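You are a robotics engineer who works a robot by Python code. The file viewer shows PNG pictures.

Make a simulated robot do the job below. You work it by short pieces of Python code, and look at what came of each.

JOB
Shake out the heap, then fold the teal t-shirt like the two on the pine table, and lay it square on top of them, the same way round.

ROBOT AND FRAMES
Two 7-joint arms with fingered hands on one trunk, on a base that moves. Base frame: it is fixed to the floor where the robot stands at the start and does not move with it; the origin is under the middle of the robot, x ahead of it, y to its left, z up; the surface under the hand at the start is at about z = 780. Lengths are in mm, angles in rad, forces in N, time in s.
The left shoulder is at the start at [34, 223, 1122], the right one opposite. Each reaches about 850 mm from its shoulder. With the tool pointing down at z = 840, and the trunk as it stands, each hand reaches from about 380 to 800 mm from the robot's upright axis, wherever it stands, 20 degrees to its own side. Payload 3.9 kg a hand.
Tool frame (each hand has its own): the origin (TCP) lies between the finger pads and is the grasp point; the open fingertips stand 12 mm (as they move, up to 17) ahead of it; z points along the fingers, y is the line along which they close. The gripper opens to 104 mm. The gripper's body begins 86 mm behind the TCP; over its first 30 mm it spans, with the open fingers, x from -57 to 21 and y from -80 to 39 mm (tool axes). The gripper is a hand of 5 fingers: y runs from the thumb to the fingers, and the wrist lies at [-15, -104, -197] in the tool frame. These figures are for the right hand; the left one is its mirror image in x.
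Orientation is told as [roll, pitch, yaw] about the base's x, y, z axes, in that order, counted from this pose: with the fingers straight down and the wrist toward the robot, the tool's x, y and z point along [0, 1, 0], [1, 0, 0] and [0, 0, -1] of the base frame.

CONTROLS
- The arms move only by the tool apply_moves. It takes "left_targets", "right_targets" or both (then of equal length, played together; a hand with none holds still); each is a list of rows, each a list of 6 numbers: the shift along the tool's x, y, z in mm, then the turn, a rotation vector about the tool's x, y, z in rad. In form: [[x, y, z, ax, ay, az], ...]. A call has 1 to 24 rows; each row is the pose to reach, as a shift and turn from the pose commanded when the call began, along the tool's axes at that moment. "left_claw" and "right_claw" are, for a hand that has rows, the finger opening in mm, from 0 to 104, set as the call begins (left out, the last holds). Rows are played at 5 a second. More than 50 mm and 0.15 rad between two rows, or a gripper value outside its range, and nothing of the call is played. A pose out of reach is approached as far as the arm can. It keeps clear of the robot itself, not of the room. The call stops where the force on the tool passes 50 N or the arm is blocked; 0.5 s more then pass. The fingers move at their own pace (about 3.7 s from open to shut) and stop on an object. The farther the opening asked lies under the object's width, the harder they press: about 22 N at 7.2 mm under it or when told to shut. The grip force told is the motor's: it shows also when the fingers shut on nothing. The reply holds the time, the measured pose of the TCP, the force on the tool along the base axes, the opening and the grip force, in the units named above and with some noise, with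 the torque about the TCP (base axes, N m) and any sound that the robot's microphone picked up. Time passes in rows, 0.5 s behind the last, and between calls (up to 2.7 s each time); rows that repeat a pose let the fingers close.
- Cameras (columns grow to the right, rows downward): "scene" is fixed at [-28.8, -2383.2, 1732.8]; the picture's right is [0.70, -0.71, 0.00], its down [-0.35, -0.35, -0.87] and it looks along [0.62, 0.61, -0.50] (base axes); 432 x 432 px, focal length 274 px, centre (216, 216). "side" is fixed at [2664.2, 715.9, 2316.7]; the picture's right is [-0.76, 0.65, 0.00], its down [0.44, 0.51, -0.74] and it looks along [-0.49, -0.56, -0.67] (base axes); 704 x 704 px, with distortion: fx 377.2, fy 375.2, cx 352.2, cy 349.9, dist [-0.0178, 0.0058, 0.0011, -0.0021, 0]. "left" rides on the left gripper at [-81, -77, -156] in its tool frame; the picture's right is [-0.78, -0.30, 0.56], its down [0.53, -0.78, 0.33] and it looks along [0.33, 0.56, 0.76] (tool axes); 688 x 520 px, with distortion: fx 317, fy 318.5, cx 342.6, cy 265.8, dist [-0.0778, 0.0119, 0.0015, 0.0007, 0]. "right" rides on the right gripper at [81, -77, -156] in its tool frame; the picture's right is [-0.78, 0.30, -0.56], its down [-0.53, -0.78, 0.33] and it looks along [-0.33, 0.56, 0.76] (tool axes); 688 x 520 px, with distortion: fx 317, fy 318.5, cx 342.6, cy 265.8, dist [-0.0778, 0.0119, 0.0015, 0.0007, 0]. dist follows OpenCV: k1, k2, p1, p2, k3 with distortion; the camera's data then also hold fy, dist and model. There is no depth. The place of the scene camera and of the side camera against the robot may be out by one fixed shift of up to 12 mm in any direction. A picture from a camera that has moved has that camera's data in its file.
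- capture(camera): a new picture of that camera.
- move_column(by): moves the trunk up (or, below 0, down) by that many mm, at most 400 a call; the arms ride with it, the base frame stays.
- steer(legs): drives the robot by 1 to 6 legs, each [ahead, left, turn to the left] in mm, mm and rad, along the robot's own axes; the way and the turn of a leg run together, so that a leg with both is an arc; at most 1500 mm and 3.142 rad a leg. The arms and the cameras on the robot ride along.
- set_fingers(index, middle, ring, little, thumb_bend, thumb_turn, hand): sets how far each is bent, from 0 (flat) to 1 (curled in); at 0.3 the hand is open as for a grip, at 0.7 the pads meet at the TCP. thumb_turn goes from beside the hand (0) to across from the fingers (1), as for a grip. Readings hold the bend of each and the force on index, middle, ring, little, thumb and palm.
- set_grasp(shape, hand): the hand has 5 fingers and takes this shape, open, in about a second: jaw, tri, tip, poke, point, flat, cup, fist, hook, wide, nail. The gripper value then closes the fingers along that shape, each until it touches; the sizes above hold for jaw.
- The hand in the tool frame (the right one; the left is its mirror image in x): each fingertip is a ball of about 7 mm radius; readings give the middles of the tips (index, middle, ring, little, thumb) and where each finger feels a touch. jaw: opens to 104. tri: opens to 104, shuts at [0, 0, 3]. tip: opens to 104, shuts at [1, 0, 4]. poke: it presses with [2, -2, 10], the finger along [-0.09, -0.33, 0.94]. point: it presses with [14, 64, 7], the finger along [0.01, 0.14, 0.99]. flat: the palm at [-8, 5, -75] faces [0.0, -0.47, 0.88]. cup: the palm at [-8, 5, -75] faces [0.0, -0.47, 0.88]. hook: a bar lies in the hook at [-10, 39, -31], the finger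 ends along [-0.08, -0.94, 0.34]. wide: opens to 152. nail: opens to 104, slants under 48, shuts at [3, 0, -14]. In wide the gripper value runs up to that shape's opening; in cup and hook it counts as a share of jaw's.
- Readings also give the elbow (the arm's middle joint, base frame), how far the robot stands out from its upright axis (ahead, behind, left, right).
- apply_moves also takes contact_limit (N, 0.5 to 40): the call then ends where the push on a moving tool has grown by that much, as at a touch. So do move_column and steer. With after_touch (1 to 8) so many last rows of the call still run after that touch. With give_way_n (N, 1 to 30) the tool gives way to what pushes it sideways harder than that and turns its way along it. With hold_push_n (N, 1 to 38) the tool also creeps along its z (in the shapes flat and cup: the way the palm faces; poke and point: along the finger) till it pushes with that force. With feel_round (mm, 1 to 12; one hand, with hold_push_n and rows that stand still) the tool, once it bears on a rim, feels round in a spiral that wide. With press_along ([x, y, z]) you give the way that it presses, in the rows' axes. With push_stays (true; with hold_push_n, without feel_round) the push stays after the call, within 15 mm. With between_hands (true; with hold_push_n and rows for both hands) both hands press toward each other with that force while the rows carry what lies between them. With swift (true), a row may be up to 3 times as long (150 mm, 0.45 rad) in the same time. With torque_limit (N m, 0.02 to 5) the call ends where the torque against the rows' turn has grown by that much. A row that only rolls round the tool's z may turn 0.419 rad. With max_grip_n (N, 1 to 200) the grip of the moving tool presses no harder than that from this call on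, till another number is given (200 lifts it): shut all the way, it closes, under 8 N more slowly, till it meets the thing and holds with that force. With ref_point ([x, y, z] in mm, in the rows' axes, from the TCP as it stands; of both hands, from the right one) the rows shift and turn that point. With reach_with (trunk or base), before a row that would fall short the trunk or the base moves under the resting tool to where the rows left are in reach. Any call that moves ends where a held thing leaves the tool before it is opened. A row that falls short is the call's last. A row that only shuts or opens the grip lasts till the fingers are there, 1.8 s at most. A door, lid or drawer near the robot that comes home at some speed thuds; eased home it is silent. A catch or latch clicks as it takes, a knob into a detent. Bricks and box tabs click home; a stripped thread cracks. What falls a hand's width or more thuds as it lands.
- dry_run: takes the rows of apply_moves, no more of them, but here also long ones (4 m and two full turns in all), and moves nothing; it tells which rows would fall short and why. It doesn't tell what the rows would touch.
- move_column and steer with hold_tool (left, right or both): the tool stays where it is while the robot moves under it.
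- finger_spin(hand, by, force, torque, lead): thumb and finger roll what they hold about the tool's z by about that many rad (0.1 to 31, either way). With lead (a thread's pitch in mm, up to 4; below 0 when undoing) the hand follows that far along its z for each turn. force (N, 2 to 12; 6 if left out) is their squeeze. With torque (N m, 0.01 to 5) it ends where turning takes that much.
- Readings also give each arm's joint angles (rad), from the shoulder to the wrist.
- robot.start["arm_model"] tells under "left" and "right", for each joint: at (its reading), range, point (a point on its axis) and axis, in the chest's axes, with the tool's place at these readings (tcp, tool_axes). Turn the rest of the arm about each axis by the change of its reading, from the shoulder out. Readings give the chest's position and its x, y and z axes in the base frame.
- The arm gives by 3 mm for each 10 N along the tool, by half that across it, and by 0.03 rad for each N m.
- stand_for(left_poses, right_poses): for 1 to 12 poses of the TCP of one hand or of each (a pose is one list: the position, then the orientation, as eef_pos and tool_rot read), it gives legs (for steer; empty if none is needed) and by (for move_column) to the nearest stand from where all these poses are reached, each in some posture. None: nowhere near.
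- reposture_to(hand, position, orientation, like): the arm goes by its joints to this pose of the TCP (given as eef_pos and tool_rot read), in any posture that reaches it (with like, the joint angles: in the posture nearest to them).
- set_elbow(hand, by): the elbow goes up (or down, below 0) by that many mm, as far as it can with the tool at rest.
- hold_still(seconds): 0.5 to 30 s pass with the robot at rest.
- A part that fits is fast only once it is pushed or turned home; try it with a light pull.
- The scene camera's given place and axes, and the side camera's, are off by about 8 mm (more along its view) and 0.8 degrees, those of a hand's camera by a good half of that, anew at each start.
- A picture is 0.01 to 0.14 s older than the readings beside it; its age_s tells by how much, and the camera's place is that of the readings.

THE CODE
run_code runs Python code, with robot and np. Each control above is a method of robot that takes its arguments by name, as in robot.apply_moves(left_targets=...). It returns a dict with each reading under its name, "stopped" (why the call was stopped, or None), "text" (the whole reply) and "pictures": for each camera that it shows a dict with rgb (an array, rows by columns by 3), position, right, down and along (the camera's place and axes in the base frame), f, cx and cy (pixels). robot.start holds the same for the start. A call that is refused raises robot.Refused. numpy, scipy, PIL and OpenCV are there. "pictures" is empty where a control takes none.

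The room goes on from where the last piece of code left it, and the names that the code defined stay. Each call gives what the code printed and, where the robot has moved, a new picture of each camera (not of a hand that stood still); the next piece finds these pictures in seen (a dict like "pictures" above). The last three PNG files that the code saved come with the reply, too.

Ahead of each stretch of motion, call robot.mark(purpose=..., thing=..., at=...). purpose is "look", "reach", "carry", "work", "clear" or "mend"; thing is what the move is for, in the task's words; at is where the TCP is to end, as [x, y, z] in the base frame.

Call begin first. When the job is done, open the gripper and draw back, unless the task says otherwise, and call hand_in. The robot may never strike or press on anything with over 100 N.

Request:
begin()

```text
The code runs in /workdir/runs/start0.
time: 0.0
left_eef_pos: [400.8, 472.2, 971.5]
left_tool_rot: [0.0, 0.002, 0.0]
left_ft_force: [0.0, 0.0, 0.0]
left_moment: [0.0, 0.0, 0.0]
left_width: 103.7
left_finger_force: 0.2
left_shape: jaw
left_bend: [0.3, 0.3, 0.3, 0.3, 0.3, 0.97]
left_finger forces: [0.0, 0.0, 0.0, 0.0, 0.1, 0.0]
left_fingertips: [[-6.3, 58.2, 2.9], [10.7, 58.7, 3.6], [28.0, 59.0, -0.2], [42.8, 56.6, -19.3], [-0.6, -59.5, 2.5]]
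left_joint angles: [0.485, 0.735, 0.541, 2.005, 0.848, -2.005, -0.072]
left_elbow: [142.0, 450.0, 911.0]
right_eef_pos: [478.0, 28.0, 994.2]
right_tool_rot: [0.0, 0.002, 0.0]
right_ft_force: [0.0, 0.0, 0.0]
right_moment: [0.0, 0.0, 0.0]
right_width: 103.7
right_finger_force: 0.0
right_shape: jaw
right_bend: [0.3, 0.3, 0.3, 0.3, 0.3, 0.97]
right_finger forces: [0.1, 0.1, 0.0, 0.0, 0.0, 0.0]
right_fingertips: [[6.3, 58.3, 2.8], [-10.6, 58.6, 4.1], [-28.6, 58.3, -0.3], [-42.6, 56.9, -18.9], [0.5, -59.0, 2.1]]
right_joint angles: [1.721, 0.26, -1.419, 1.824, -2.115, 1.691, -1.653]
right_elbow: [355.0, -288.0, 1146.0]
trunk travel left (down, up): [-240.0, 151.0]
robot x, y, heading: [2.2, 0.5, -0.001]
stands out: [550.0, 400.0, 540.0, 340.0]
chest position: [-4.6, 2.0, 1124.7]
chest axes: [[0.9964, -0.0002, -0.0844], [0.0, 1.0, -0.0018], [0.0844, 0.0018, 0.9964]]
at 0 s; pictures: scene, right, left, side
```

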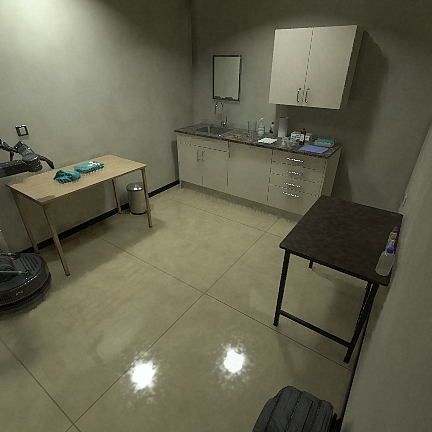

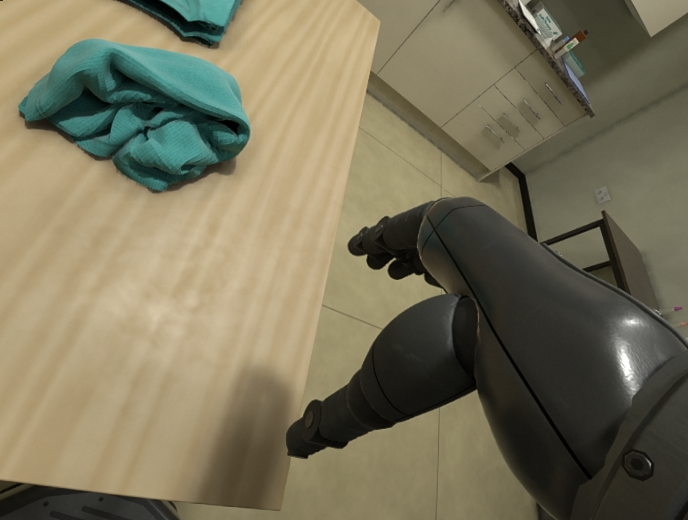

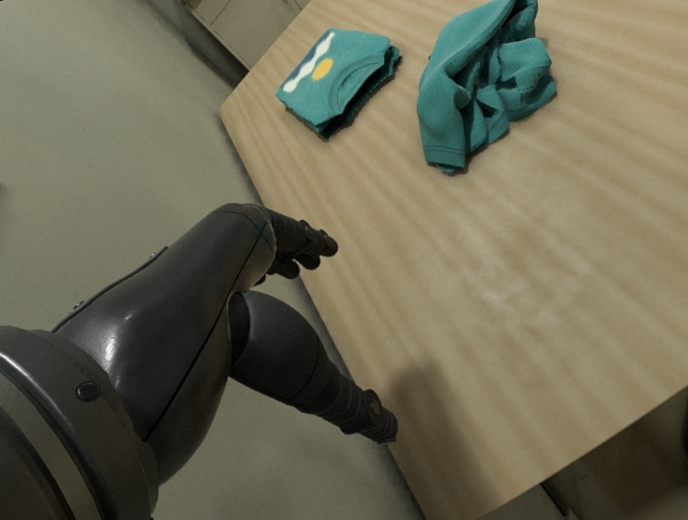

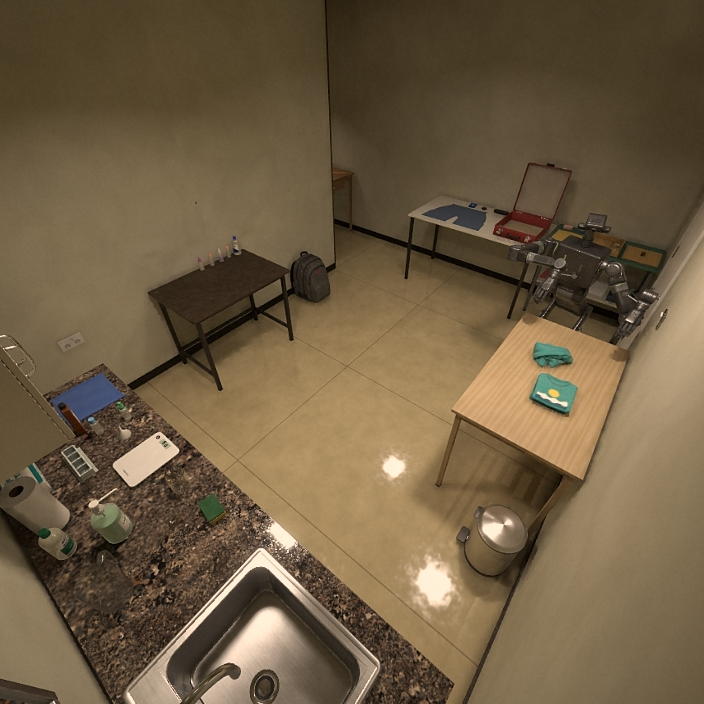

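```python
import cv2, json
from PIL import Image
S=robot.start
print(S.keys())
for k,p in S['pictures'].items():
    print(k,{a:(b if a!='rgb' else b.shape) for a,b in p.items()})
print(json.dumps(S['arm_model'],default=lambda o:np.asarray(o).tolist()))
def crop(img,box,scale,name):
    x0,y0,x1,y1=box
    im=Image.fromarray(img[y0:y1,x0:x1]).resize((int((x1-x0)*scale),int((y1-y0)*scale)),Image.LANCZOS)
    im.save(name)
P=S['pictures']
crop(P['side']['rgb'],(440,290,660,500),5,'side.png')
crop(P['left']['rgb'],(250,0,600,200),3.5,'left.png')
crop(P['right']['rgb'],(0,0,300,220),4,'right.png')
```

```text
dict_keys(['stopped', 'text', 'time', 'left_eef_pos', 'left_tool_rot', 'left_ft_force', 'left_moment', 'left_width', 'left_finger_force', 'left_shape', 'left_bend', 'left_finger forces', 'left_fingertips', 'left_joint angles', 'left_elbow', 'right_eef_pos', 'right_tool_rot', 'right_ft_force', 'right_moment', 'right_width', 'right_finger_force', 'right_shape', 'right_bend', 'right_finger forces', 'right_fingertips', 'right_joint angles', 'right_elbow', 'trunk travel left (down, up)', 'robot x, y, heading', 'stands out', 'chest position', 'chest axes', 'pictures', 'arm_model'])
scene {'position': array([  -28.8, -2383.2,  1732.8]), 'right': array([ 0.7009, -0.7133,  0.    ]), 'down': array([-0.3535, -0.3474, -0.8685]), 'along': array([ 0.6195,  0.6087, -0.4956]), 'f': 273.6, 'cx': 216.0, 'cy': 216.0, 'age_s': 0.043, 'rgb': (432, 432, 3)}
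right {'position': array([ 400.8,  110.5, 1150.3]), 'right': array([ 0.2963, -0.7757,  0.5572]), 'down': array([-0.778 , -0.5345, -0.3303]), 'along': array([ 0.5541, -0.3356, -0.7618]), 'f': 317.0, 'cx': 342.6, 'cy': 265.8, 'fy': 318.5, 'dist': array([-0.0778,  0.0119,  0.0015,  0.0007,  0.    ]), 'model': 'radial', 'age_s': 0.045, 'rgb': (520, 688, 3)}
left {'position': array([ 322.3,  390.8, 1127.1]), 'right': array([-0.2968, -0.7771, -0.555 ]), 'down': array([-0.7773,  0.5342, -0.3324]), 'along': array([ 0.5547,  0.3328, -0.7625]), 'f': 317.0, 'cx': 342.6, 'cy': 265.8, 'fy': 318.5, 'dist': array([-0.0778,  0.0119,  0.0015,  0.0007,  0.    ]), 'model': 'radial', 'age_s': 0.028, 'rgb': (520, 688, 3)}
side {'position': array([2664.2,  715.9, 2316.7]), 'right': array([-0.7558,  0.6549,  0.    ]), 'down': array([ 0.438 ,  0.5055, -0.7434]), 'along': array([-0.4868, -0.5619, -0.6688]), 'f': 377.2, 'cx': 352.2, 'cy': 349.9, 'fy': 375.2, 'dist': array([-0.0178,  0.0058,  0.0011, -0.0021,  0.    ]), 'model': 'radial', 'age_s': 0.024, 'rgb': (704, 704, 3)}
{"left": {"at": [0.48607, 0.73513, 0.54088, 2.00521, 0.8491, -2.00469, -0.07173], "range": [[-1.15192, 2.96706], [-0.40143, 2.56563], [-2.56563, 2.56563], [0.03491, 2.51327], [-2.86234, 2.86234], [-2.00713, 2.00713], [-3.00197, 3.00197]], "point": [[38.6, 151.5, 0.8], [38.6, 221.0, 0.9], [72.7, 287.0, -63.4], [164.3, 448.7, -199.3], [213.7, 470.2, -116.5], [294.9, 483.1, 72.1], [331.5, 483.2, 31.1]], "axis": [[0.0002, -1.0, -0.0018], [0.8837, -0.0007, 0.4681], [-0.3472, -0.6719, 0.6543], [0.7242, -0.6353, -0.2682], [-0.3944, -0.0626, -0.9168], [0.0538, -0.9975, 0.045], [-0.6666, -0.0023, 0.7454]], "slides": [false, false, false, false, false, false, false], "tcp": [415.4, 468.6, -115.8], "tool_axes": [[-0.0004, 1.0, 0.0028],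 [0.9965, 0.0002, 0.0837], [0.0837, 0.0028, -0.9965]]}, "right": {"at": [1.72055, 0.25936, -1.41878, 1.82457, -2.11534, 1.69157, -1.65248], "range": [[-1.15192, 2.96706], [-0.40143, 2.56563], [-2.56563, 2.56563], [0.03491, 2.51327], [-2.86234, 2.86234], [-2.00713, 2.00713], [-3.00197, 3.00197]], "point": [[38.7, -155.6, 0.3], [38.7, -225.1, 0.1], [132.6, -250.3, 14.4], [356.3, -290.1, 51.4], [374.1, -194.5, 69.4], [370.1, 8.8, 99.6], [406.7, 8.9, 58.6]], "axis": [[0.0002, -1.0, -0.0018], [0.1503, 0.0018, -0.9886], [0.9556, -0.2566, 0.1448], [-0.187, -0.1481, 0.9711], [-0.0194, 0.9889, 0.1471], [-0.7432, 0.0842, -0.6637], [0.6662, 0.0022, -0.7458]], "slides": [false, false, false, false, false, false, false], "tcp": [490.6, 24.4, -88.2], "tool_axes": [[0.0004, 1.0, 0.0033], [0.9965, -0.0007, 0.0832], [0.0832, 0.0032, -0.9965]]}}
at 0 s; pictures: side.png, left.png, right.png
```

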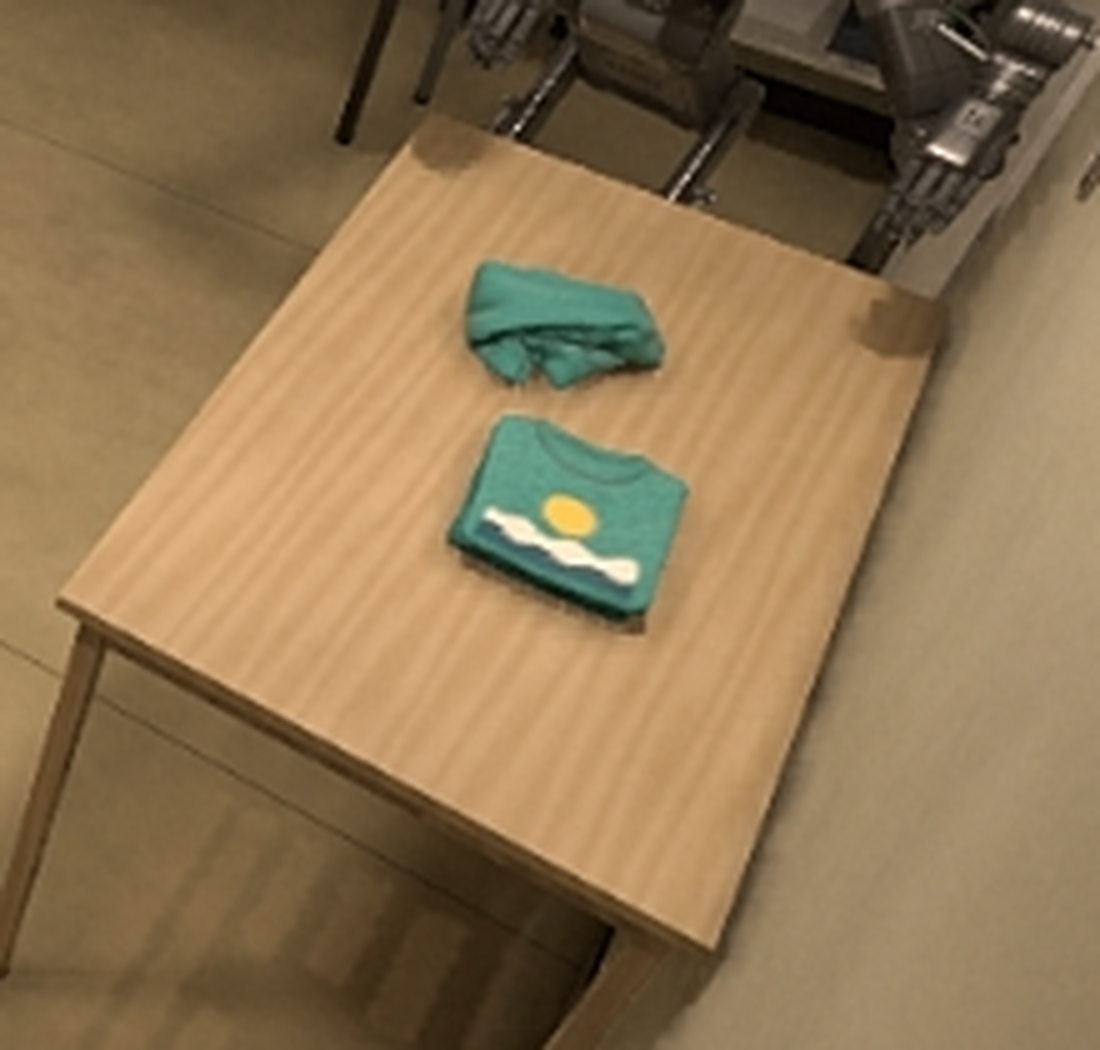

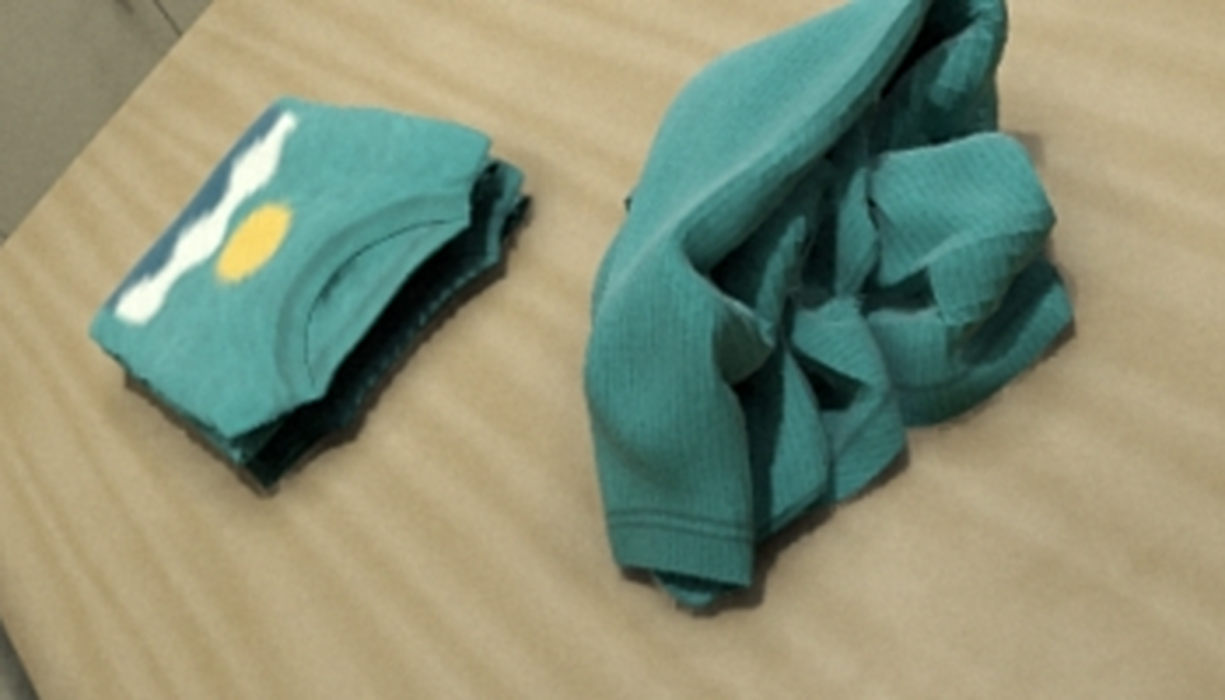

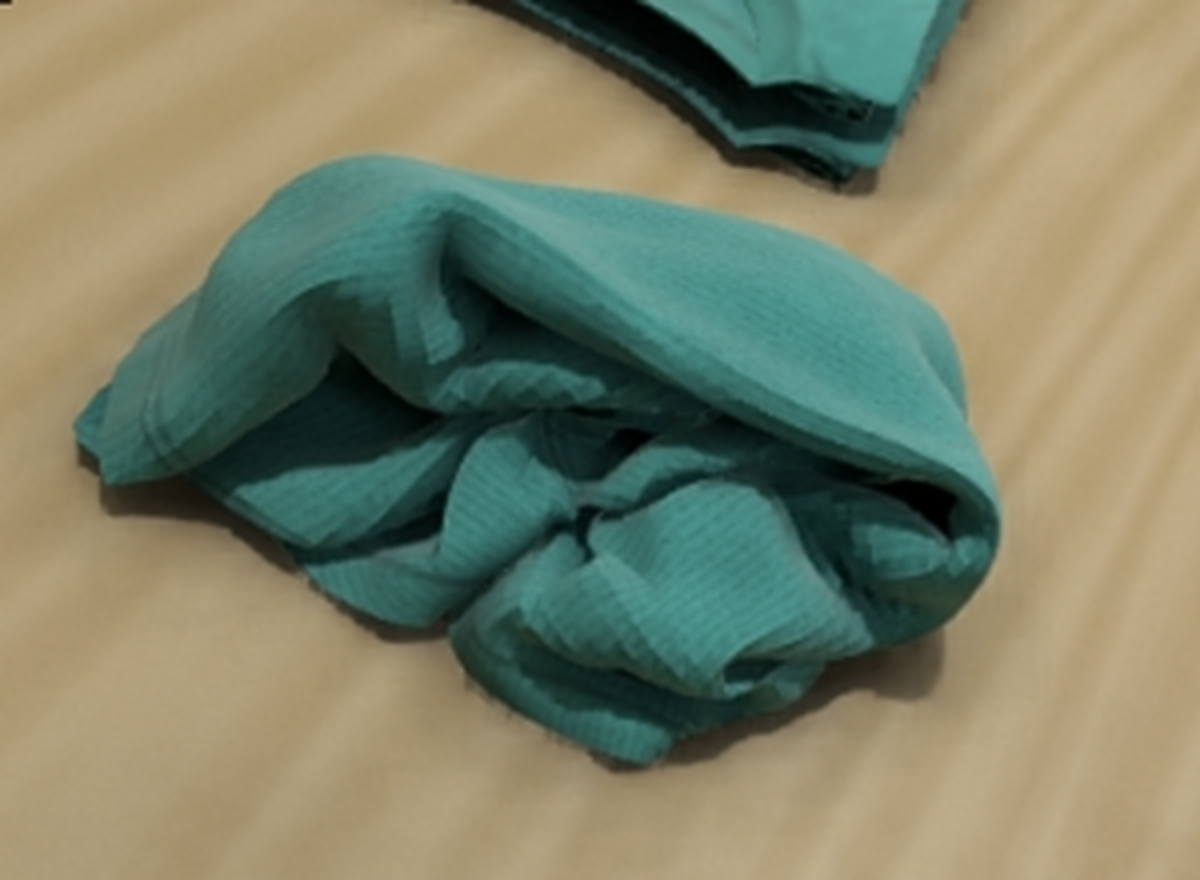

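```python
from scipy.spatial.transform import Rotation as Rot
def KD(p):
    K=np.array([[p['f'],0,p['cx']],[0,p.get('fy',p['f']),p['cy']],[0,0,1.]])
    D=np.array(p.get('dist',np.zeros(5)),float)
    return K,D
def Rc(p): return np.array([p['right'],p['down'],p['along']],float)
def proj(p,X):
    X=np.asarray(X,float); sh=X.shape[:-1]
    c=(X.reshape(-1,3)-p['position'])@Rc(p).T
    K,D=KD(p)
    z=c[:,2].copy(); bad=z<1; z[bad]=1
    x=c[:,0]/z;y=c[:,1]/z;r2=x*x+y*y
    k=1+D[0]*r2+D[1]*r2**2+D[4]*r2**3
    xd=x*k+2*D[2]*x*y+D[3]*(r2+2*x*x); yd=y*k+D[2]*(r2+2*y*y)+2*D[3]*x*y
    uv=np.stack([K[0,0]*xd+K[0,2],K[1,1]*yd+K[1,2]],-1)
    uv[bad|(r2>4)]=-1e4
    return uv.reshape(sh+(2,))
def ray(p,uv):
    K,D=KD(p)
    n=cv2.undistortPointsIter(np.array(uv,float).reshape(-1,1,2),K,D,None,None,(cv2.TERM_CRITERIA_COUNT|cv2.TERM_CRITERIA_EPS,50,1e-9)).reshape(-1,2)
    d=np.c_[n,np.ones(len(n))]@Rc(p)
    return d/np.linalg.norm(d,axis=1,keepdims=True)
def onz(p,uv,z=780):
    d=ray(p,uv); t=(z-p['position'][2])/d[:,2]
    return np.squeeze(p['position']+d*t[:,None])
def tri(*obs):
    A=np.zeros((3,3));b=np.zeros(3);L=[]
    for p,uv in obs:
        d=ray(p,uv)[0];M=np.eye(3)-np.outer(d,d);A+=M;b+=M@p['position'];L.append((M,p['position']))
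    X=np.linalg.solve(A,b)
    return X.round(1),[round(float(np.linalg.norm(M@(X-o))),1) for M,o in L]
def ortho(p,xr=(300,1350),yr=(-150,650),z=780,s=1.0,grid=50):
    xs=np.arange(xr[1],xr[0],-1/s);ys=np.arange(yr[1],yr[0],-1/s)
    X=np.stack(list(np.meshgrid(xs,ys,indexing='ij'))+[np.full((len(xs),len(ys)),z)],-1)
    uv=proj(p,X).astype(np.float32)
    im=cv2.remap(np.ascontiguousarray(p['rgb']),uv[...,0],uv[...,1],cv2.INTER_CUBIC)
    if grid:
        o=im.copy()
        for x in range(int(np.ceil(xr[0]/grid)*grid),int(xr[1]),grid):
            r=int((xr[1]-x)*s);cv2.line(o,(0,r),(im.shape[1],r),(255,255,255),1)
        for y in range(int(np.ceil(yr[0]/grid)*grid),int(yr[1]),grid):
            c=int((yr[1]-y)*s);cv2.line(o,(c,0),(c,im.shape[0]),(255,255,255),1)
        im=cv2.addWeighted(im,.78,o,.22,0)
        for x in range(int(np.ceil(xr[0]/grid)*grid),int(xr[1]),grid):
            r=int((xr[1]-x)*s);cv2.putText(im,str(x),(2,r-2),0,.4,(255,255,0),1)
        for y in range(int(np.ceil(yr[0]/grid)*grid),int(yr[1]),grid):
            c=int((yr[1]-y)*s);cv2.putText(im,str(y),(c+2,12),0,.4,(255,255,0),1)
    return im
def save(im,n): Image.fromarray(im).save(n)
for k in ['side','left','right']:
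    save(ortho(P[k]),k+'.png')
print(onz(P['side'],[(440+58/5,290+599/5),(440+716/5,290+950/5),(440+948/5,290+307/5),(440+433/5,290+113/5)]))
print(onz(P['left'],[(219,110)]),onz(P['right'],[(380,21),(280,510)]))
```

```text
[[1461.3715403   115.16290841  780.        ]
 [1337.36456163  749.50082499  780.        ]
 [ 264.60846725  550.38645396  780.        ]
 [ 381.9144398   -79.68806384  780.        ]]
[1323.21579065  742.98478226  780.        ] [[1462.51558551  111.47370996  780.        ]
 [ 358.14312063  -85.13592329  780.        ]]
at 0 s; pictures: side.png, left.png, right.png
```

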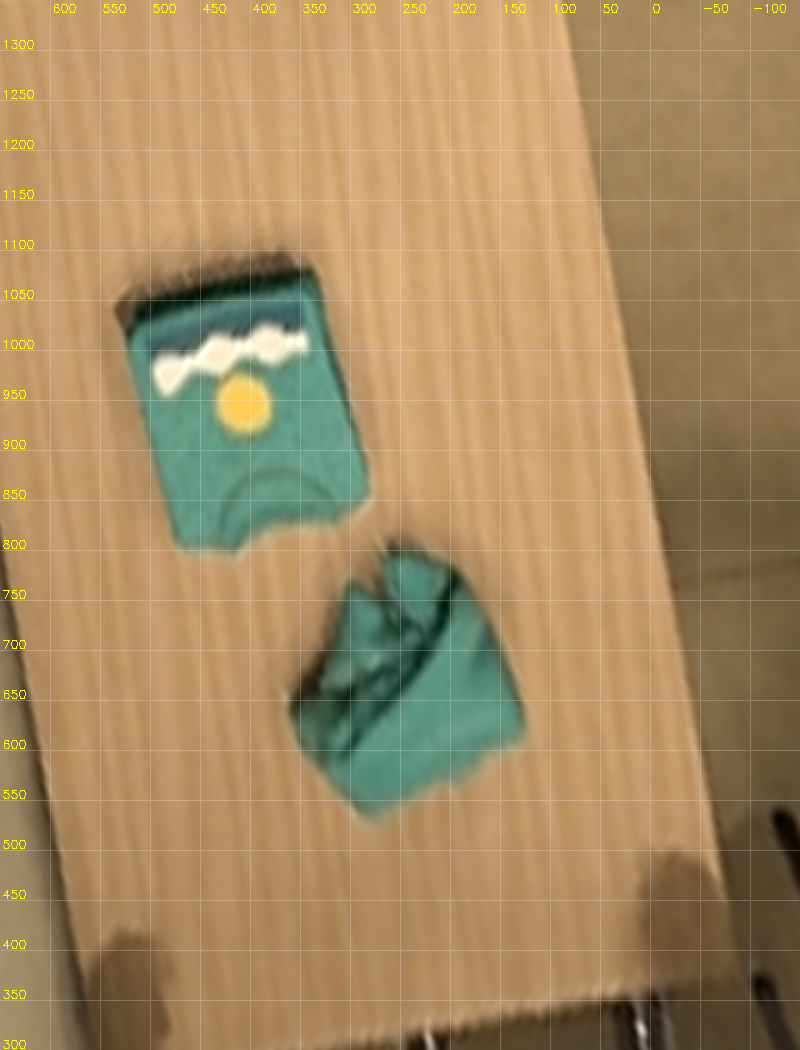

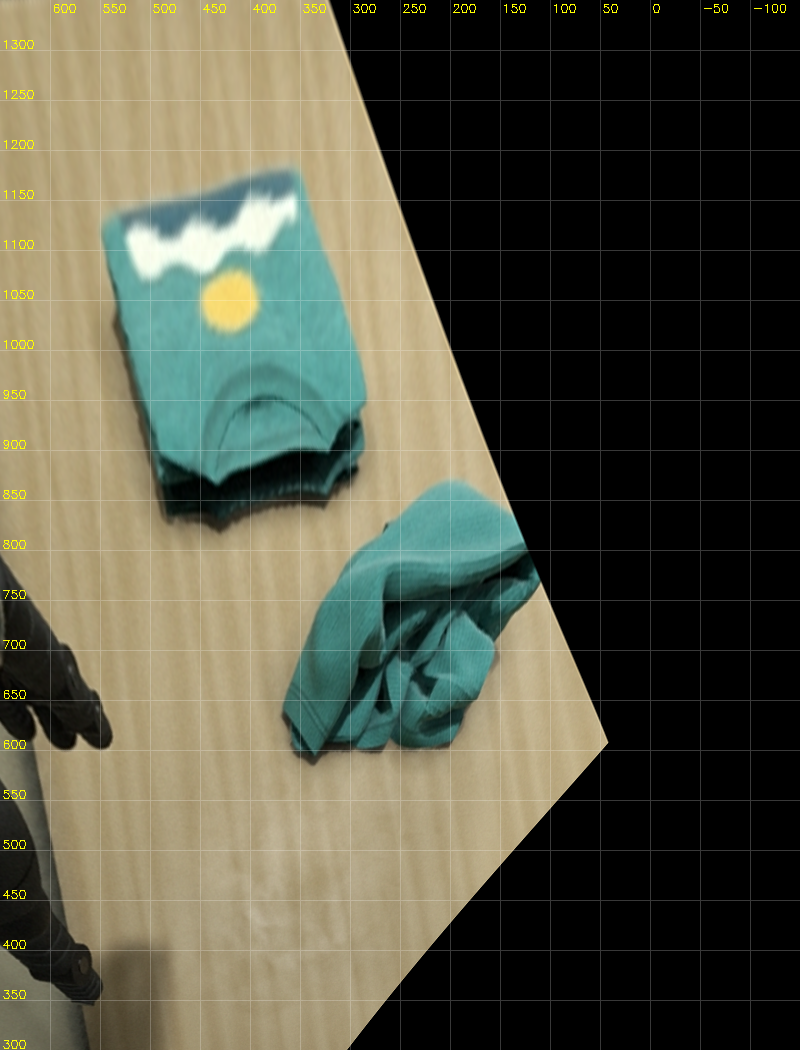

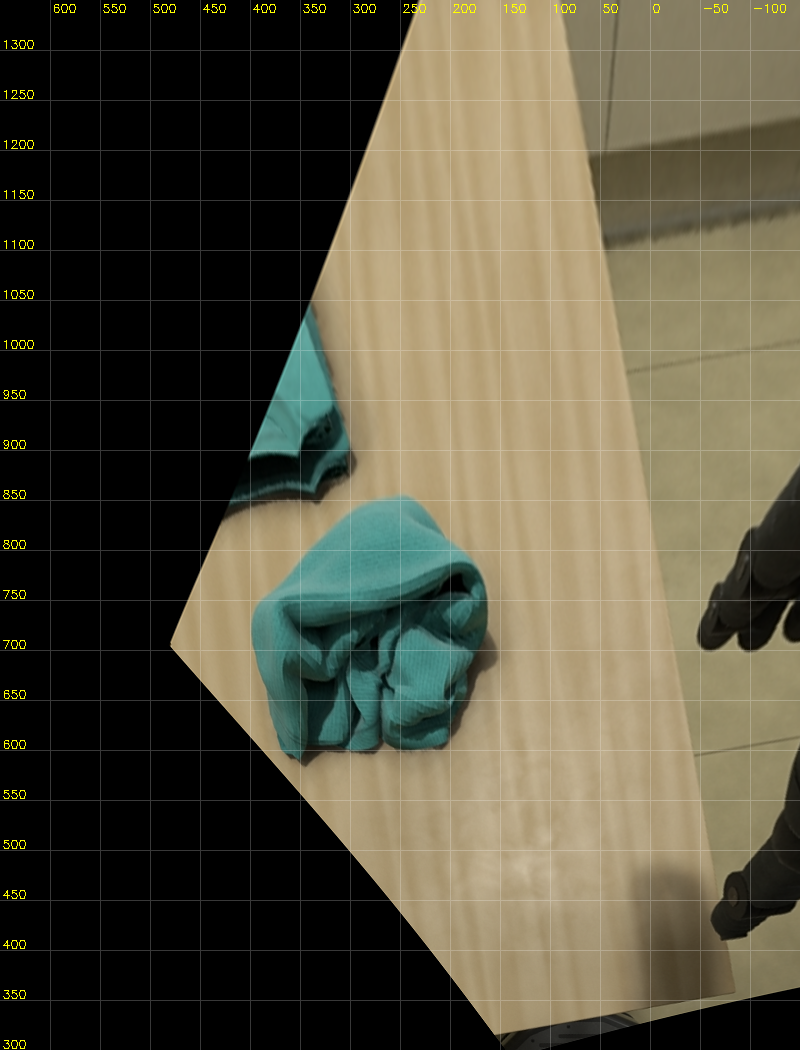

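```python
def cap(c,n=1):
    ps=[robot.capture(camera=c)['pictures'][c] for i in range(n)]
    p=dict(ps[-1]); p['rgb']=np.mean([q['rgb'].astype(float) for q in ps],0).round().astype(np.uint8)
    return p
r=robot.capture(camera='left'); print(r['text'], r.keys())
P0={c:cap(c,6) for c in ['left','right','side','scene']}
def gam(im,g=0.55): return (255*(im/255.)**g).astype(np.uint8)
crop(gam(P0['left']['rgb']),(265,15,415,150),8,'left.png')
crop(gam(P0['right']['rgb']),(100,0,260,60),8,'right.png')
crop(gam(P0['scene']['rgb'],.8),(0,120,160,320),6,'scene.png')
print(robot.capture(camera='left').get('time'))
```

```text
taken dict_keys(['stopped', 'text', 'taken', 'pictures'])
None
at 0 s; pictures: left.png, right.png, scene.png
```

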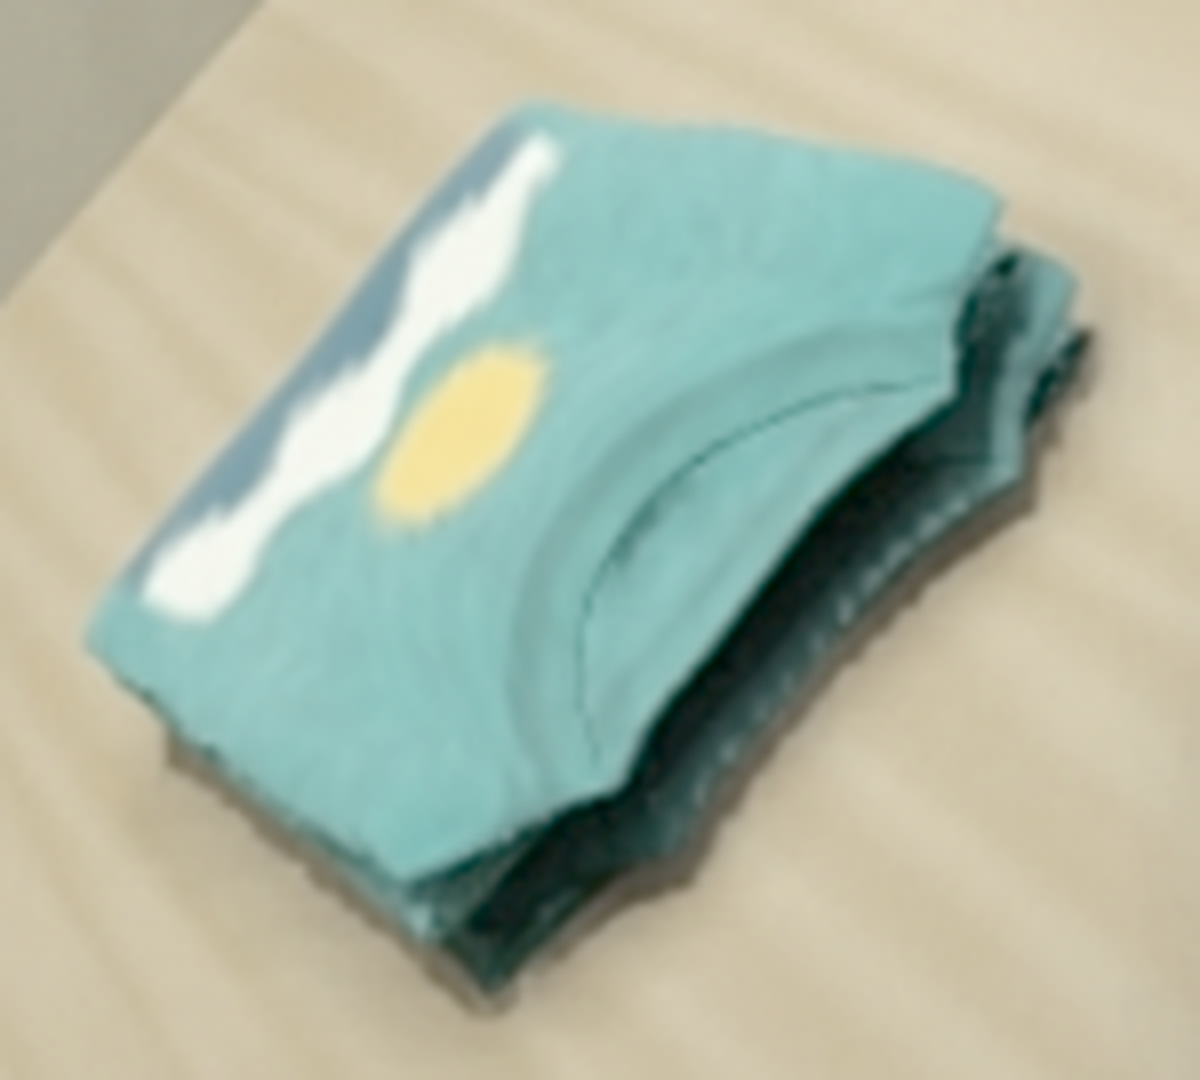

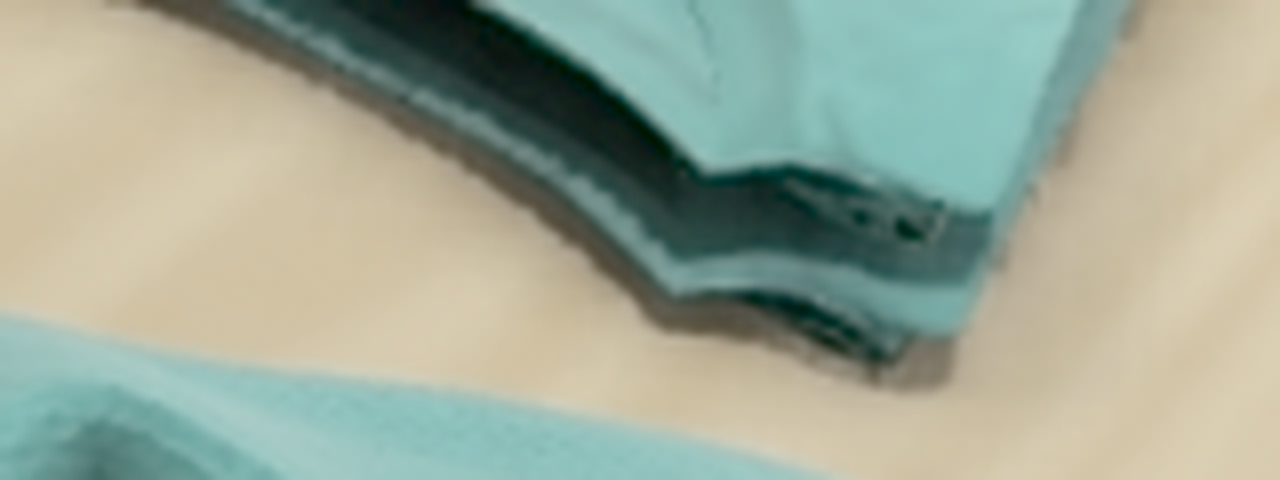

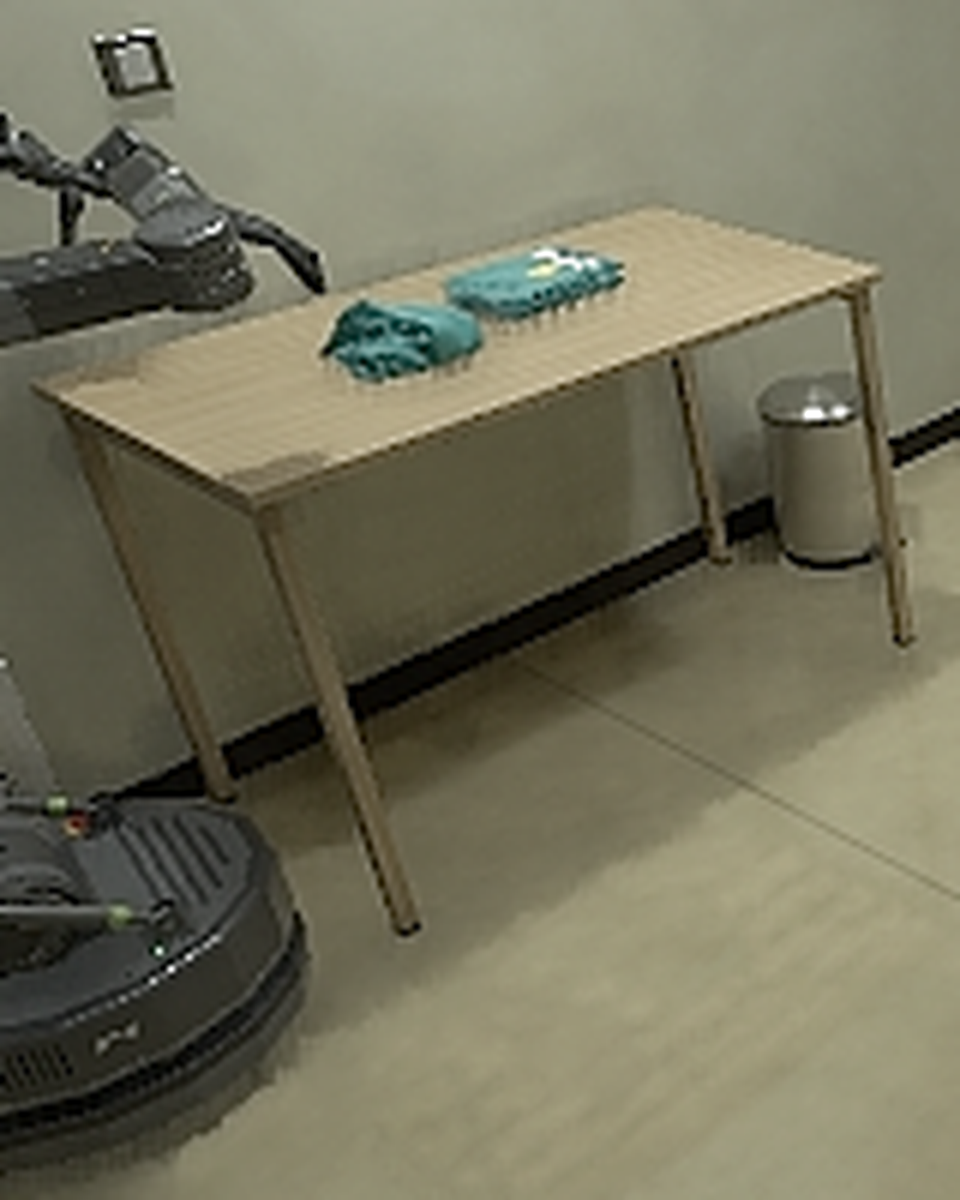

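```python
L,R_,Sd,Sc=P0['left'],P0['right'],P0['side'],P0['scene']
def c2(px,o,s): return (o[0]+px[0]/s-.5,o[1]+px[1]/s-.5)
l=lambda *p:c2(p,(265,15),8); r_=lambda *p:c2(p,(100,0),8); s_=lambda *p:c2(p,(440,290),5)
print('neckR',tri((L,l(955,398)),(R_,r_(708,178))))
print('shR',tri((L,l(1000,200)),(R_,r_(990,210))))
print('neckR low',tri((L,l(1020,472)),(R_,r_(675,293))))
print('sun',tri((L,l(458,435)),(Sd,s_(570,516))))
print('neckL',tri((L,l(622,790)),(Sd,s_(640,457))))
print('shL',tri((L,l(400,878)),(Sd,s_(688,488))))
for z in (815,822):
  print(z,[onz(L,l(*q),z).round() for q in [(1000,200),(955,398),(622,790),(400,878),(85,640),(530,100),(458,435)]])
  print(z,[onz(Sd,s_(*q),z).round() for q in [(500,415),(540,420),(640,457),(688,488),(645,610),(455,535),(570,516)]])
a=lambda *p:c2(p,(250,0),3.5); b=lambda *p:c2(p,(0,0),4)
print('heap hem corner',tri((L,a(752,585)),(R_,b(105,485))))
print('heap peak',tri((L,a(682,240)),(R_,b(450,205))))
print('heap front',tri((L,a(1073,325)),(R_,b(645,765))))
crop(gam(P0['left']['rgb'],.8),(400,0,580,190),6,'left.png')
crop(gam(P0['right']['rgb'],.8),(10,25,270,205),5,'right.png')
crop(gam(P0['side']['rgb'],.8),(515,330,595,425),12,'side.png')
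```

```text
neckR (array([845.8, 328.9, 813. ]), [2.0, 2.0])
shR (array([887.4, 295.7, 816.9]), [2.1, 2.1])
neckR low (array([837.6, 326.1, 794.7]), [1.8, 1.8])
sun (array([981.8, 415.7, 812.4]), [2.4, 2.4])
neckL (array([828.6, 425. , 803.2]), [5.1, 5.1])
shL (array([845.1, 479.6, 812.5]), [1.5, 1.5])
815 [array([887., 295., 815.]), array([839., 329., 815.]), array([809., 429., 815.]), array([841., 480., 815.]), array([1040.,  532.,  815.]), array([1090.,  354.,  815.]), array([976., 418., 815.])]
815 [array([900., 287., 815.]), array([873., 321., 815.]), array([843., 422., 815.]), array([848., 479., 815.]), array([1048.,  527.,  815.]), array([1102.,  347.,  815.]), array([985., 414., 815.])]
822 [array([874., 297., 822.]), array([827., 331., 822.]), array([798., 428., 822.]), array([829., 478., 822.]), array([1024.,  529.,  822.]), array([1073.,  355.,  822.]), array([961., 417., 822.])]
822 [array([908., 289., 822.]), array([881., 322., 822.]), array([852., 424., 822.]), array([857., 480., 822.]), array([1056.,  528.,  822.]), array([1110.,  348.,  822.]), array([992., 415., 822.])]
heap hem corner (array([579.4, 338.1, 800.4]), [0.7, 0.7])
heap peak (array([650.4, 298.4, 878.8]), [2.0, 2.0])
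heap front (array([605.1, 202.1, 784.3]), [1.2, 1.2])
at 0 s; pictures: left.png, right.png, side.png
```

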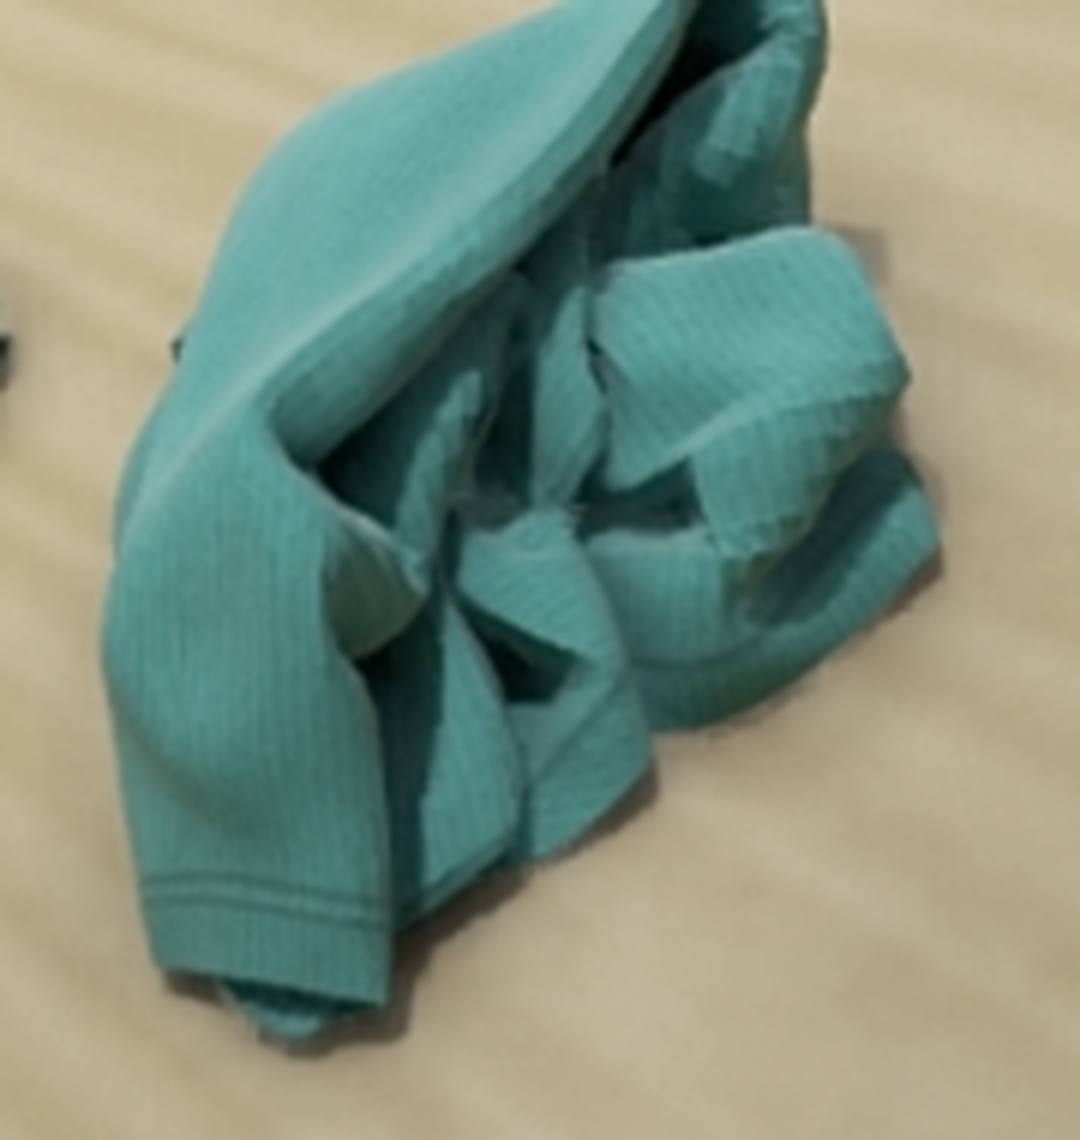

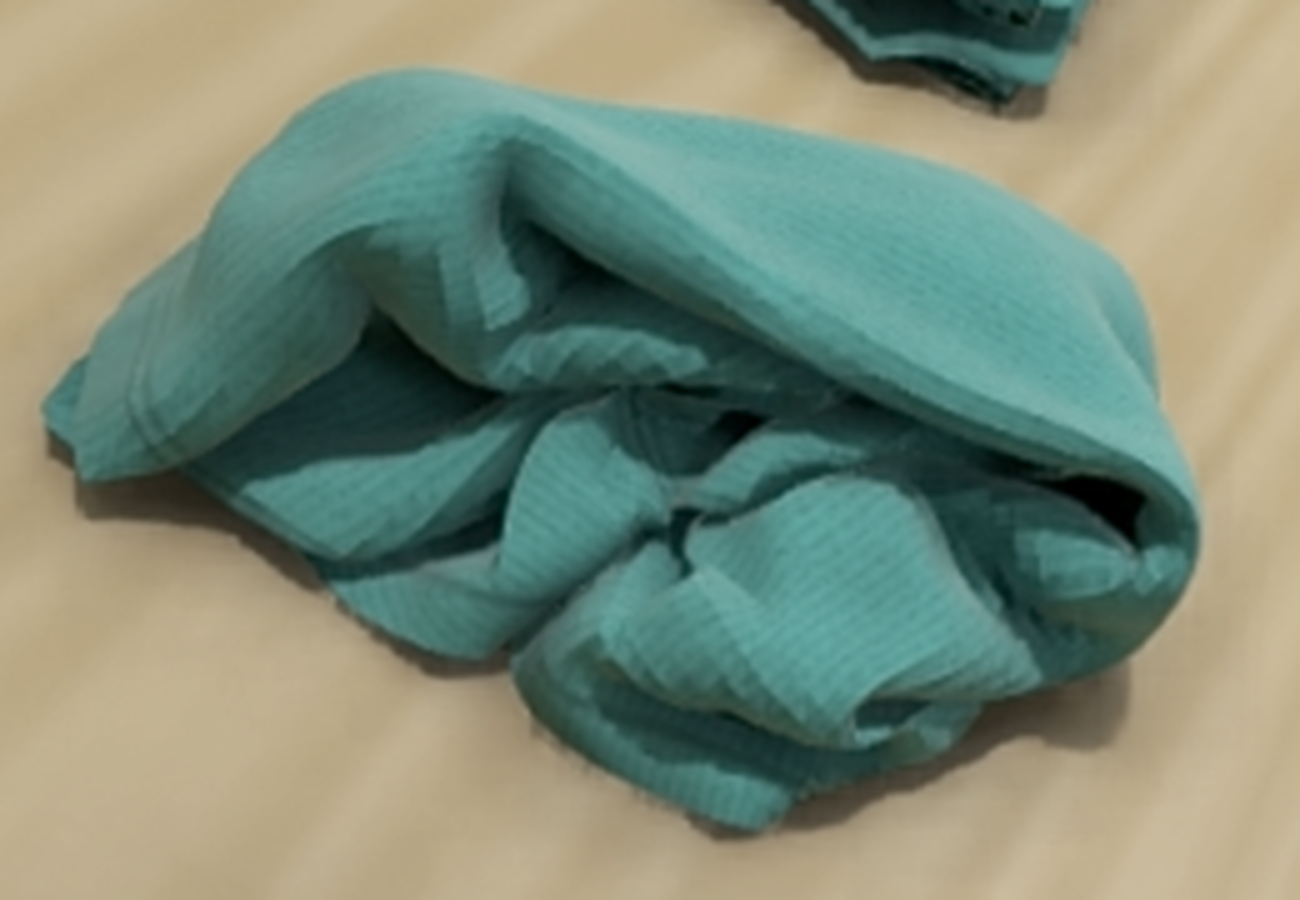

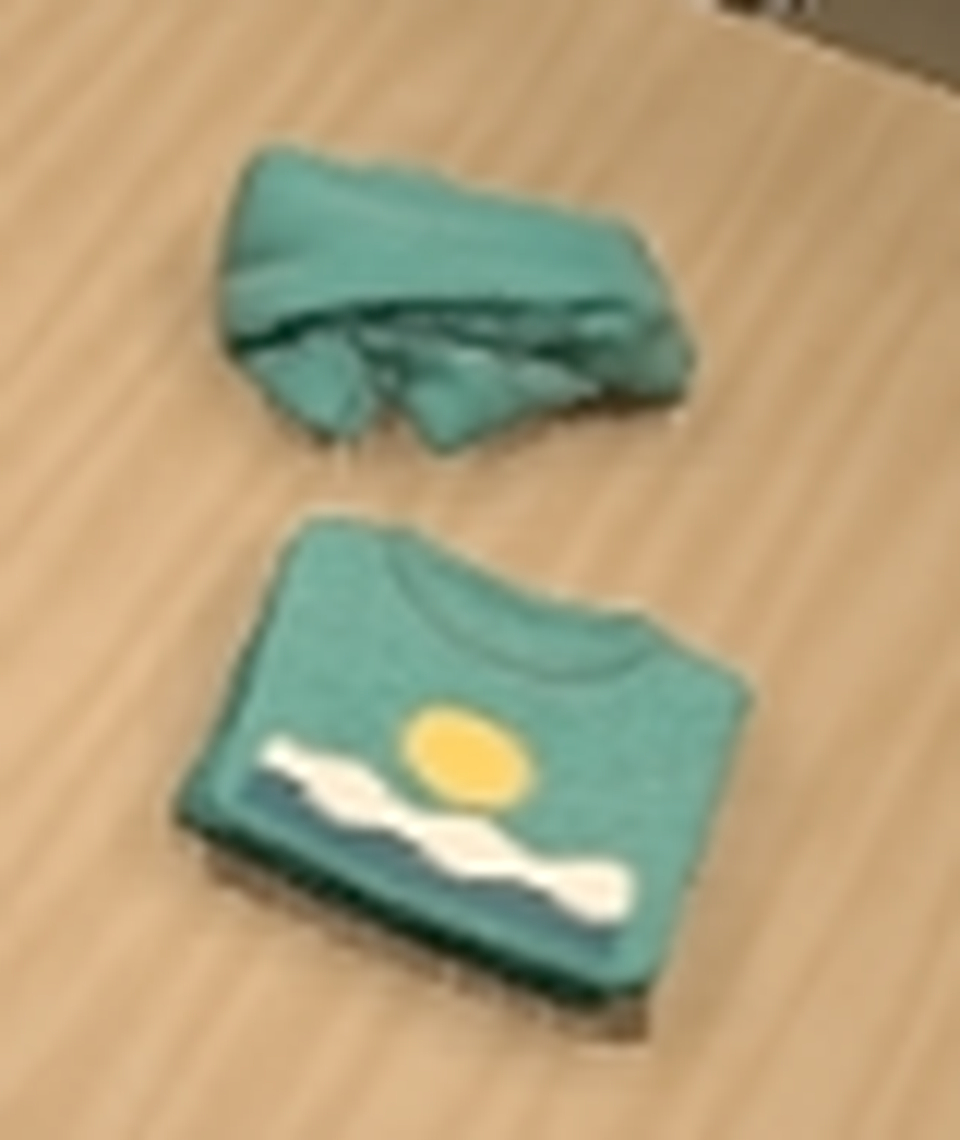

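```python
R0=np.array([[0,1,0],[1,0,0],[0,0,-1.]])
def RM(rpy): return Rot.from_euler('xyz',rpy).as_matrix()@R0
def RPY(R): return Rot.from_matrix(R@R0.T).as_euler('xyz')
ST=dict(S)
def pose(h): return np.array(ST[h+'_eef_pos'],float),RM(ST[h+'_tool_rot'])
def row(h,p,R,base=None):
    p0,Rr=base or pose(h)
    return list(Rr.T@(np.array(p,float)-p0))+list(Rot.from_matrix(Rr.T@R).as_rotvec())
TH=0.177; O=np.array([358.,-85.]); U=np.array([np.cos(TH),np.sin(TH)]); V=np.array([-np.sin(TH),np.cos(TH)])
def T(u,v,z=780): return np.r_[O+u*U+v*V,z]
def toT(p): p=np.asarray(p,float); return np.r_[(p[:2]-O)@U,(p[:2]-O)@V,p[2:]].round(1)
sc=lambda *p:c2(p,(0,120),6)
for n,q in [('nearR',(250,497)),('farR',(880,272)),('farL',(660,205)),('nearL',(30,385))]: print(n,toT(onz(Sc,sc(*q))))
for n,q in [('legNR',(407,933)),('legNL',(222,800)),('legFL',(718,562)),('legFR',(904,643)),('skirt',(450,713)),('skirt',(600,630)),('base',(305,990)),('base',(150,1130)),('base',(0,1170))]: print(n,toT(onz(Sc,sc(*q),0)),onz(Sc,sc(*q),0).round())
print(toT([0,0]),toT([142,450]))
r=robot.dry_run(left_targets=[row('left',[585,345,790],RM([0,0,0]))]); print(r)
r=robot.dry_run(right_targets=[row('right',[585,345,790],RM([0,0,0.5]))]); print(r)
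r=robot.dry_run(right_targets=[row('right',[900,320,830],RM([0,-0.9,0.3]))]); print(r)
print(robot.stand_for(left_poses=[[900,490,900,0,-.9,.27]],right_poses=[[940,320,900,0,-.9,.27]]))
crop(gam(P0['side']['rgb'],.6),(500,195,690,375),6,'side.png')
crop(gam(P0['scene']['rgb'],.6),(0,120,80,320),6,'scene.png')
```

```text
nearR [  8.5 -20.6 780. ]
farR [1071.9  -40.4  780. ]
farL [1104.4  606.6  780. ]
nearL [ 12.5 621.7 780. ]
legNR [31.9 34.7  0. ] [383. -45.   0.]
legNL [ 39.7 618.    0. ] [288. 530.   0.]
legFL [1071.6  601.9    0. ] [1307.  696.    0.]
legFR [1064.5   24.3    0. ] [1402.  126.    0.]
skirt [412.8 541.1   0. ] [669. 520.   0.]
skirt [753.1 567.7   0. ] [999. 606.   0.]
base [-122.4   41.5    0. ] [230. -66.   0.]
base [-378.9  -49.8    0. ] [  -6. -201.    0.]
base [-521.5   41.1    0. ] [-163. -136.    0.]
[-337.4  146.7] [-118.4  564.7]
{'stopped': None, 'text': 'every row is in reach\nleft fingertips at the last pose, as now bent (base frame): [[642.0, 338.0, 789.0], [643.0, 355.0, 788.0], [644.0, 372.0, 792.0], [641.0, 387.0, 811.0], [525.0, 344.0, 790.0]]', 'every row is in reach': '', 'left fingertips at the last pose, as now bent (base frame)': [[642.0, 338.0, 789.0], [643.0, 355.0, 788.0], [644.0, 372.0, 792.0], [641.0, 387.0, 811.0], [525.0, 344.0, 790.0]], 'pictures': {}}
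{'stopped': None, 'text': 'right hand would fall short: row 1 (row 1: joint 2 at its end (1 is at the shoulder); short by 121.0 mm and 0.157 rad; no clear posture reaches the last pose from here; it does with the base 71.0 mm ahead and 71.0 to the left and the trunk moved by -150.0; with reach_with the robot looks for a place from which the rows are in reach)\nright fingertips at the last pose, as now bent (base frame): [[632.0, 377.0, 788.0], [641.0, 363.0, 787.0], [650.0, 348.0, 791.0], [655.0, 334.0, 810.0], [533.0, 316.0, 789.0]]', 'right hand would fall short': 'row 1 (row 1: joint 2 at its end (1 is at the shoulder); short by 121.0 mm and 0.157 rad; no clear posture reaches the last pose from here; it does with the base 71.0 mm ahead and 71.0 to the left and the trunk moved by -150.0; with reach_with the robot looks for a place from which the rows are in reach)', 'right fingertips at the last pose, as now bent (base frame)': [[632.0, 377.0, 788.0], [641.0, 363.0, 787.0], [650.0, 348.0, 791.0], [655.0, 334.0, 810.0], [533.0, 316.0, 789.0]], 'pictures': {}}
{'stopped': None, 'text': 'right hand would fall short: row 1 (row 1: joint 2 at its end (1 is at the shoulder); short by 238.0 mm and 0.419 rad; no clear posture reaches the last pose from here; it does with the base 141.0 mm ahead and 141.0 to the left and the trunk moved by -150.0; with reach_with the robot looks for a place from which the rows are in reach)\nright fingertips at the last pose, as now bent (base frame): [[934.0, 336.0, 875.0], [940.0, 320.0, 875.0], [943.0, 303.0, 878.0], [932.0, 284.0, 888.0], [866.0, 308.0, 784.0]]', 'right hand would fall short': 'row 1 (row 1: joint 2 at its end (1 is at the shoulder); short by 238.0 mm and 0.419 rad; no clear posture reaches the last pose from here; it does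 with the base 141.0 mm ahead and 141.0 to the left and the trunk moved by -150.0; with reach_with the robot looks for a place from which the rows are in reach)', 'right fingertips at the last pose, as now bent (base frame)': [[934.0, 336.0, 875.0], [940.0, 320.0, 875.0], [943.0, 303.0, 878.0], [932.0, 284.0, 888.0], [866.0, 308.0, 784.0]], 'pictures': {}}
{'stopped': None, 'text': 'legs: [[150.0, 225.0, 0.0], [0.0, 0.0, 0.262]]\nby: -100.0', 'legs': [[150.0, 225.0, 0.0], [0.0, 0.0, 0.262]], 'by': -100.0, 'pictures': {}}
at 0 s; pictures: scene, side, side.png, scene.png
```

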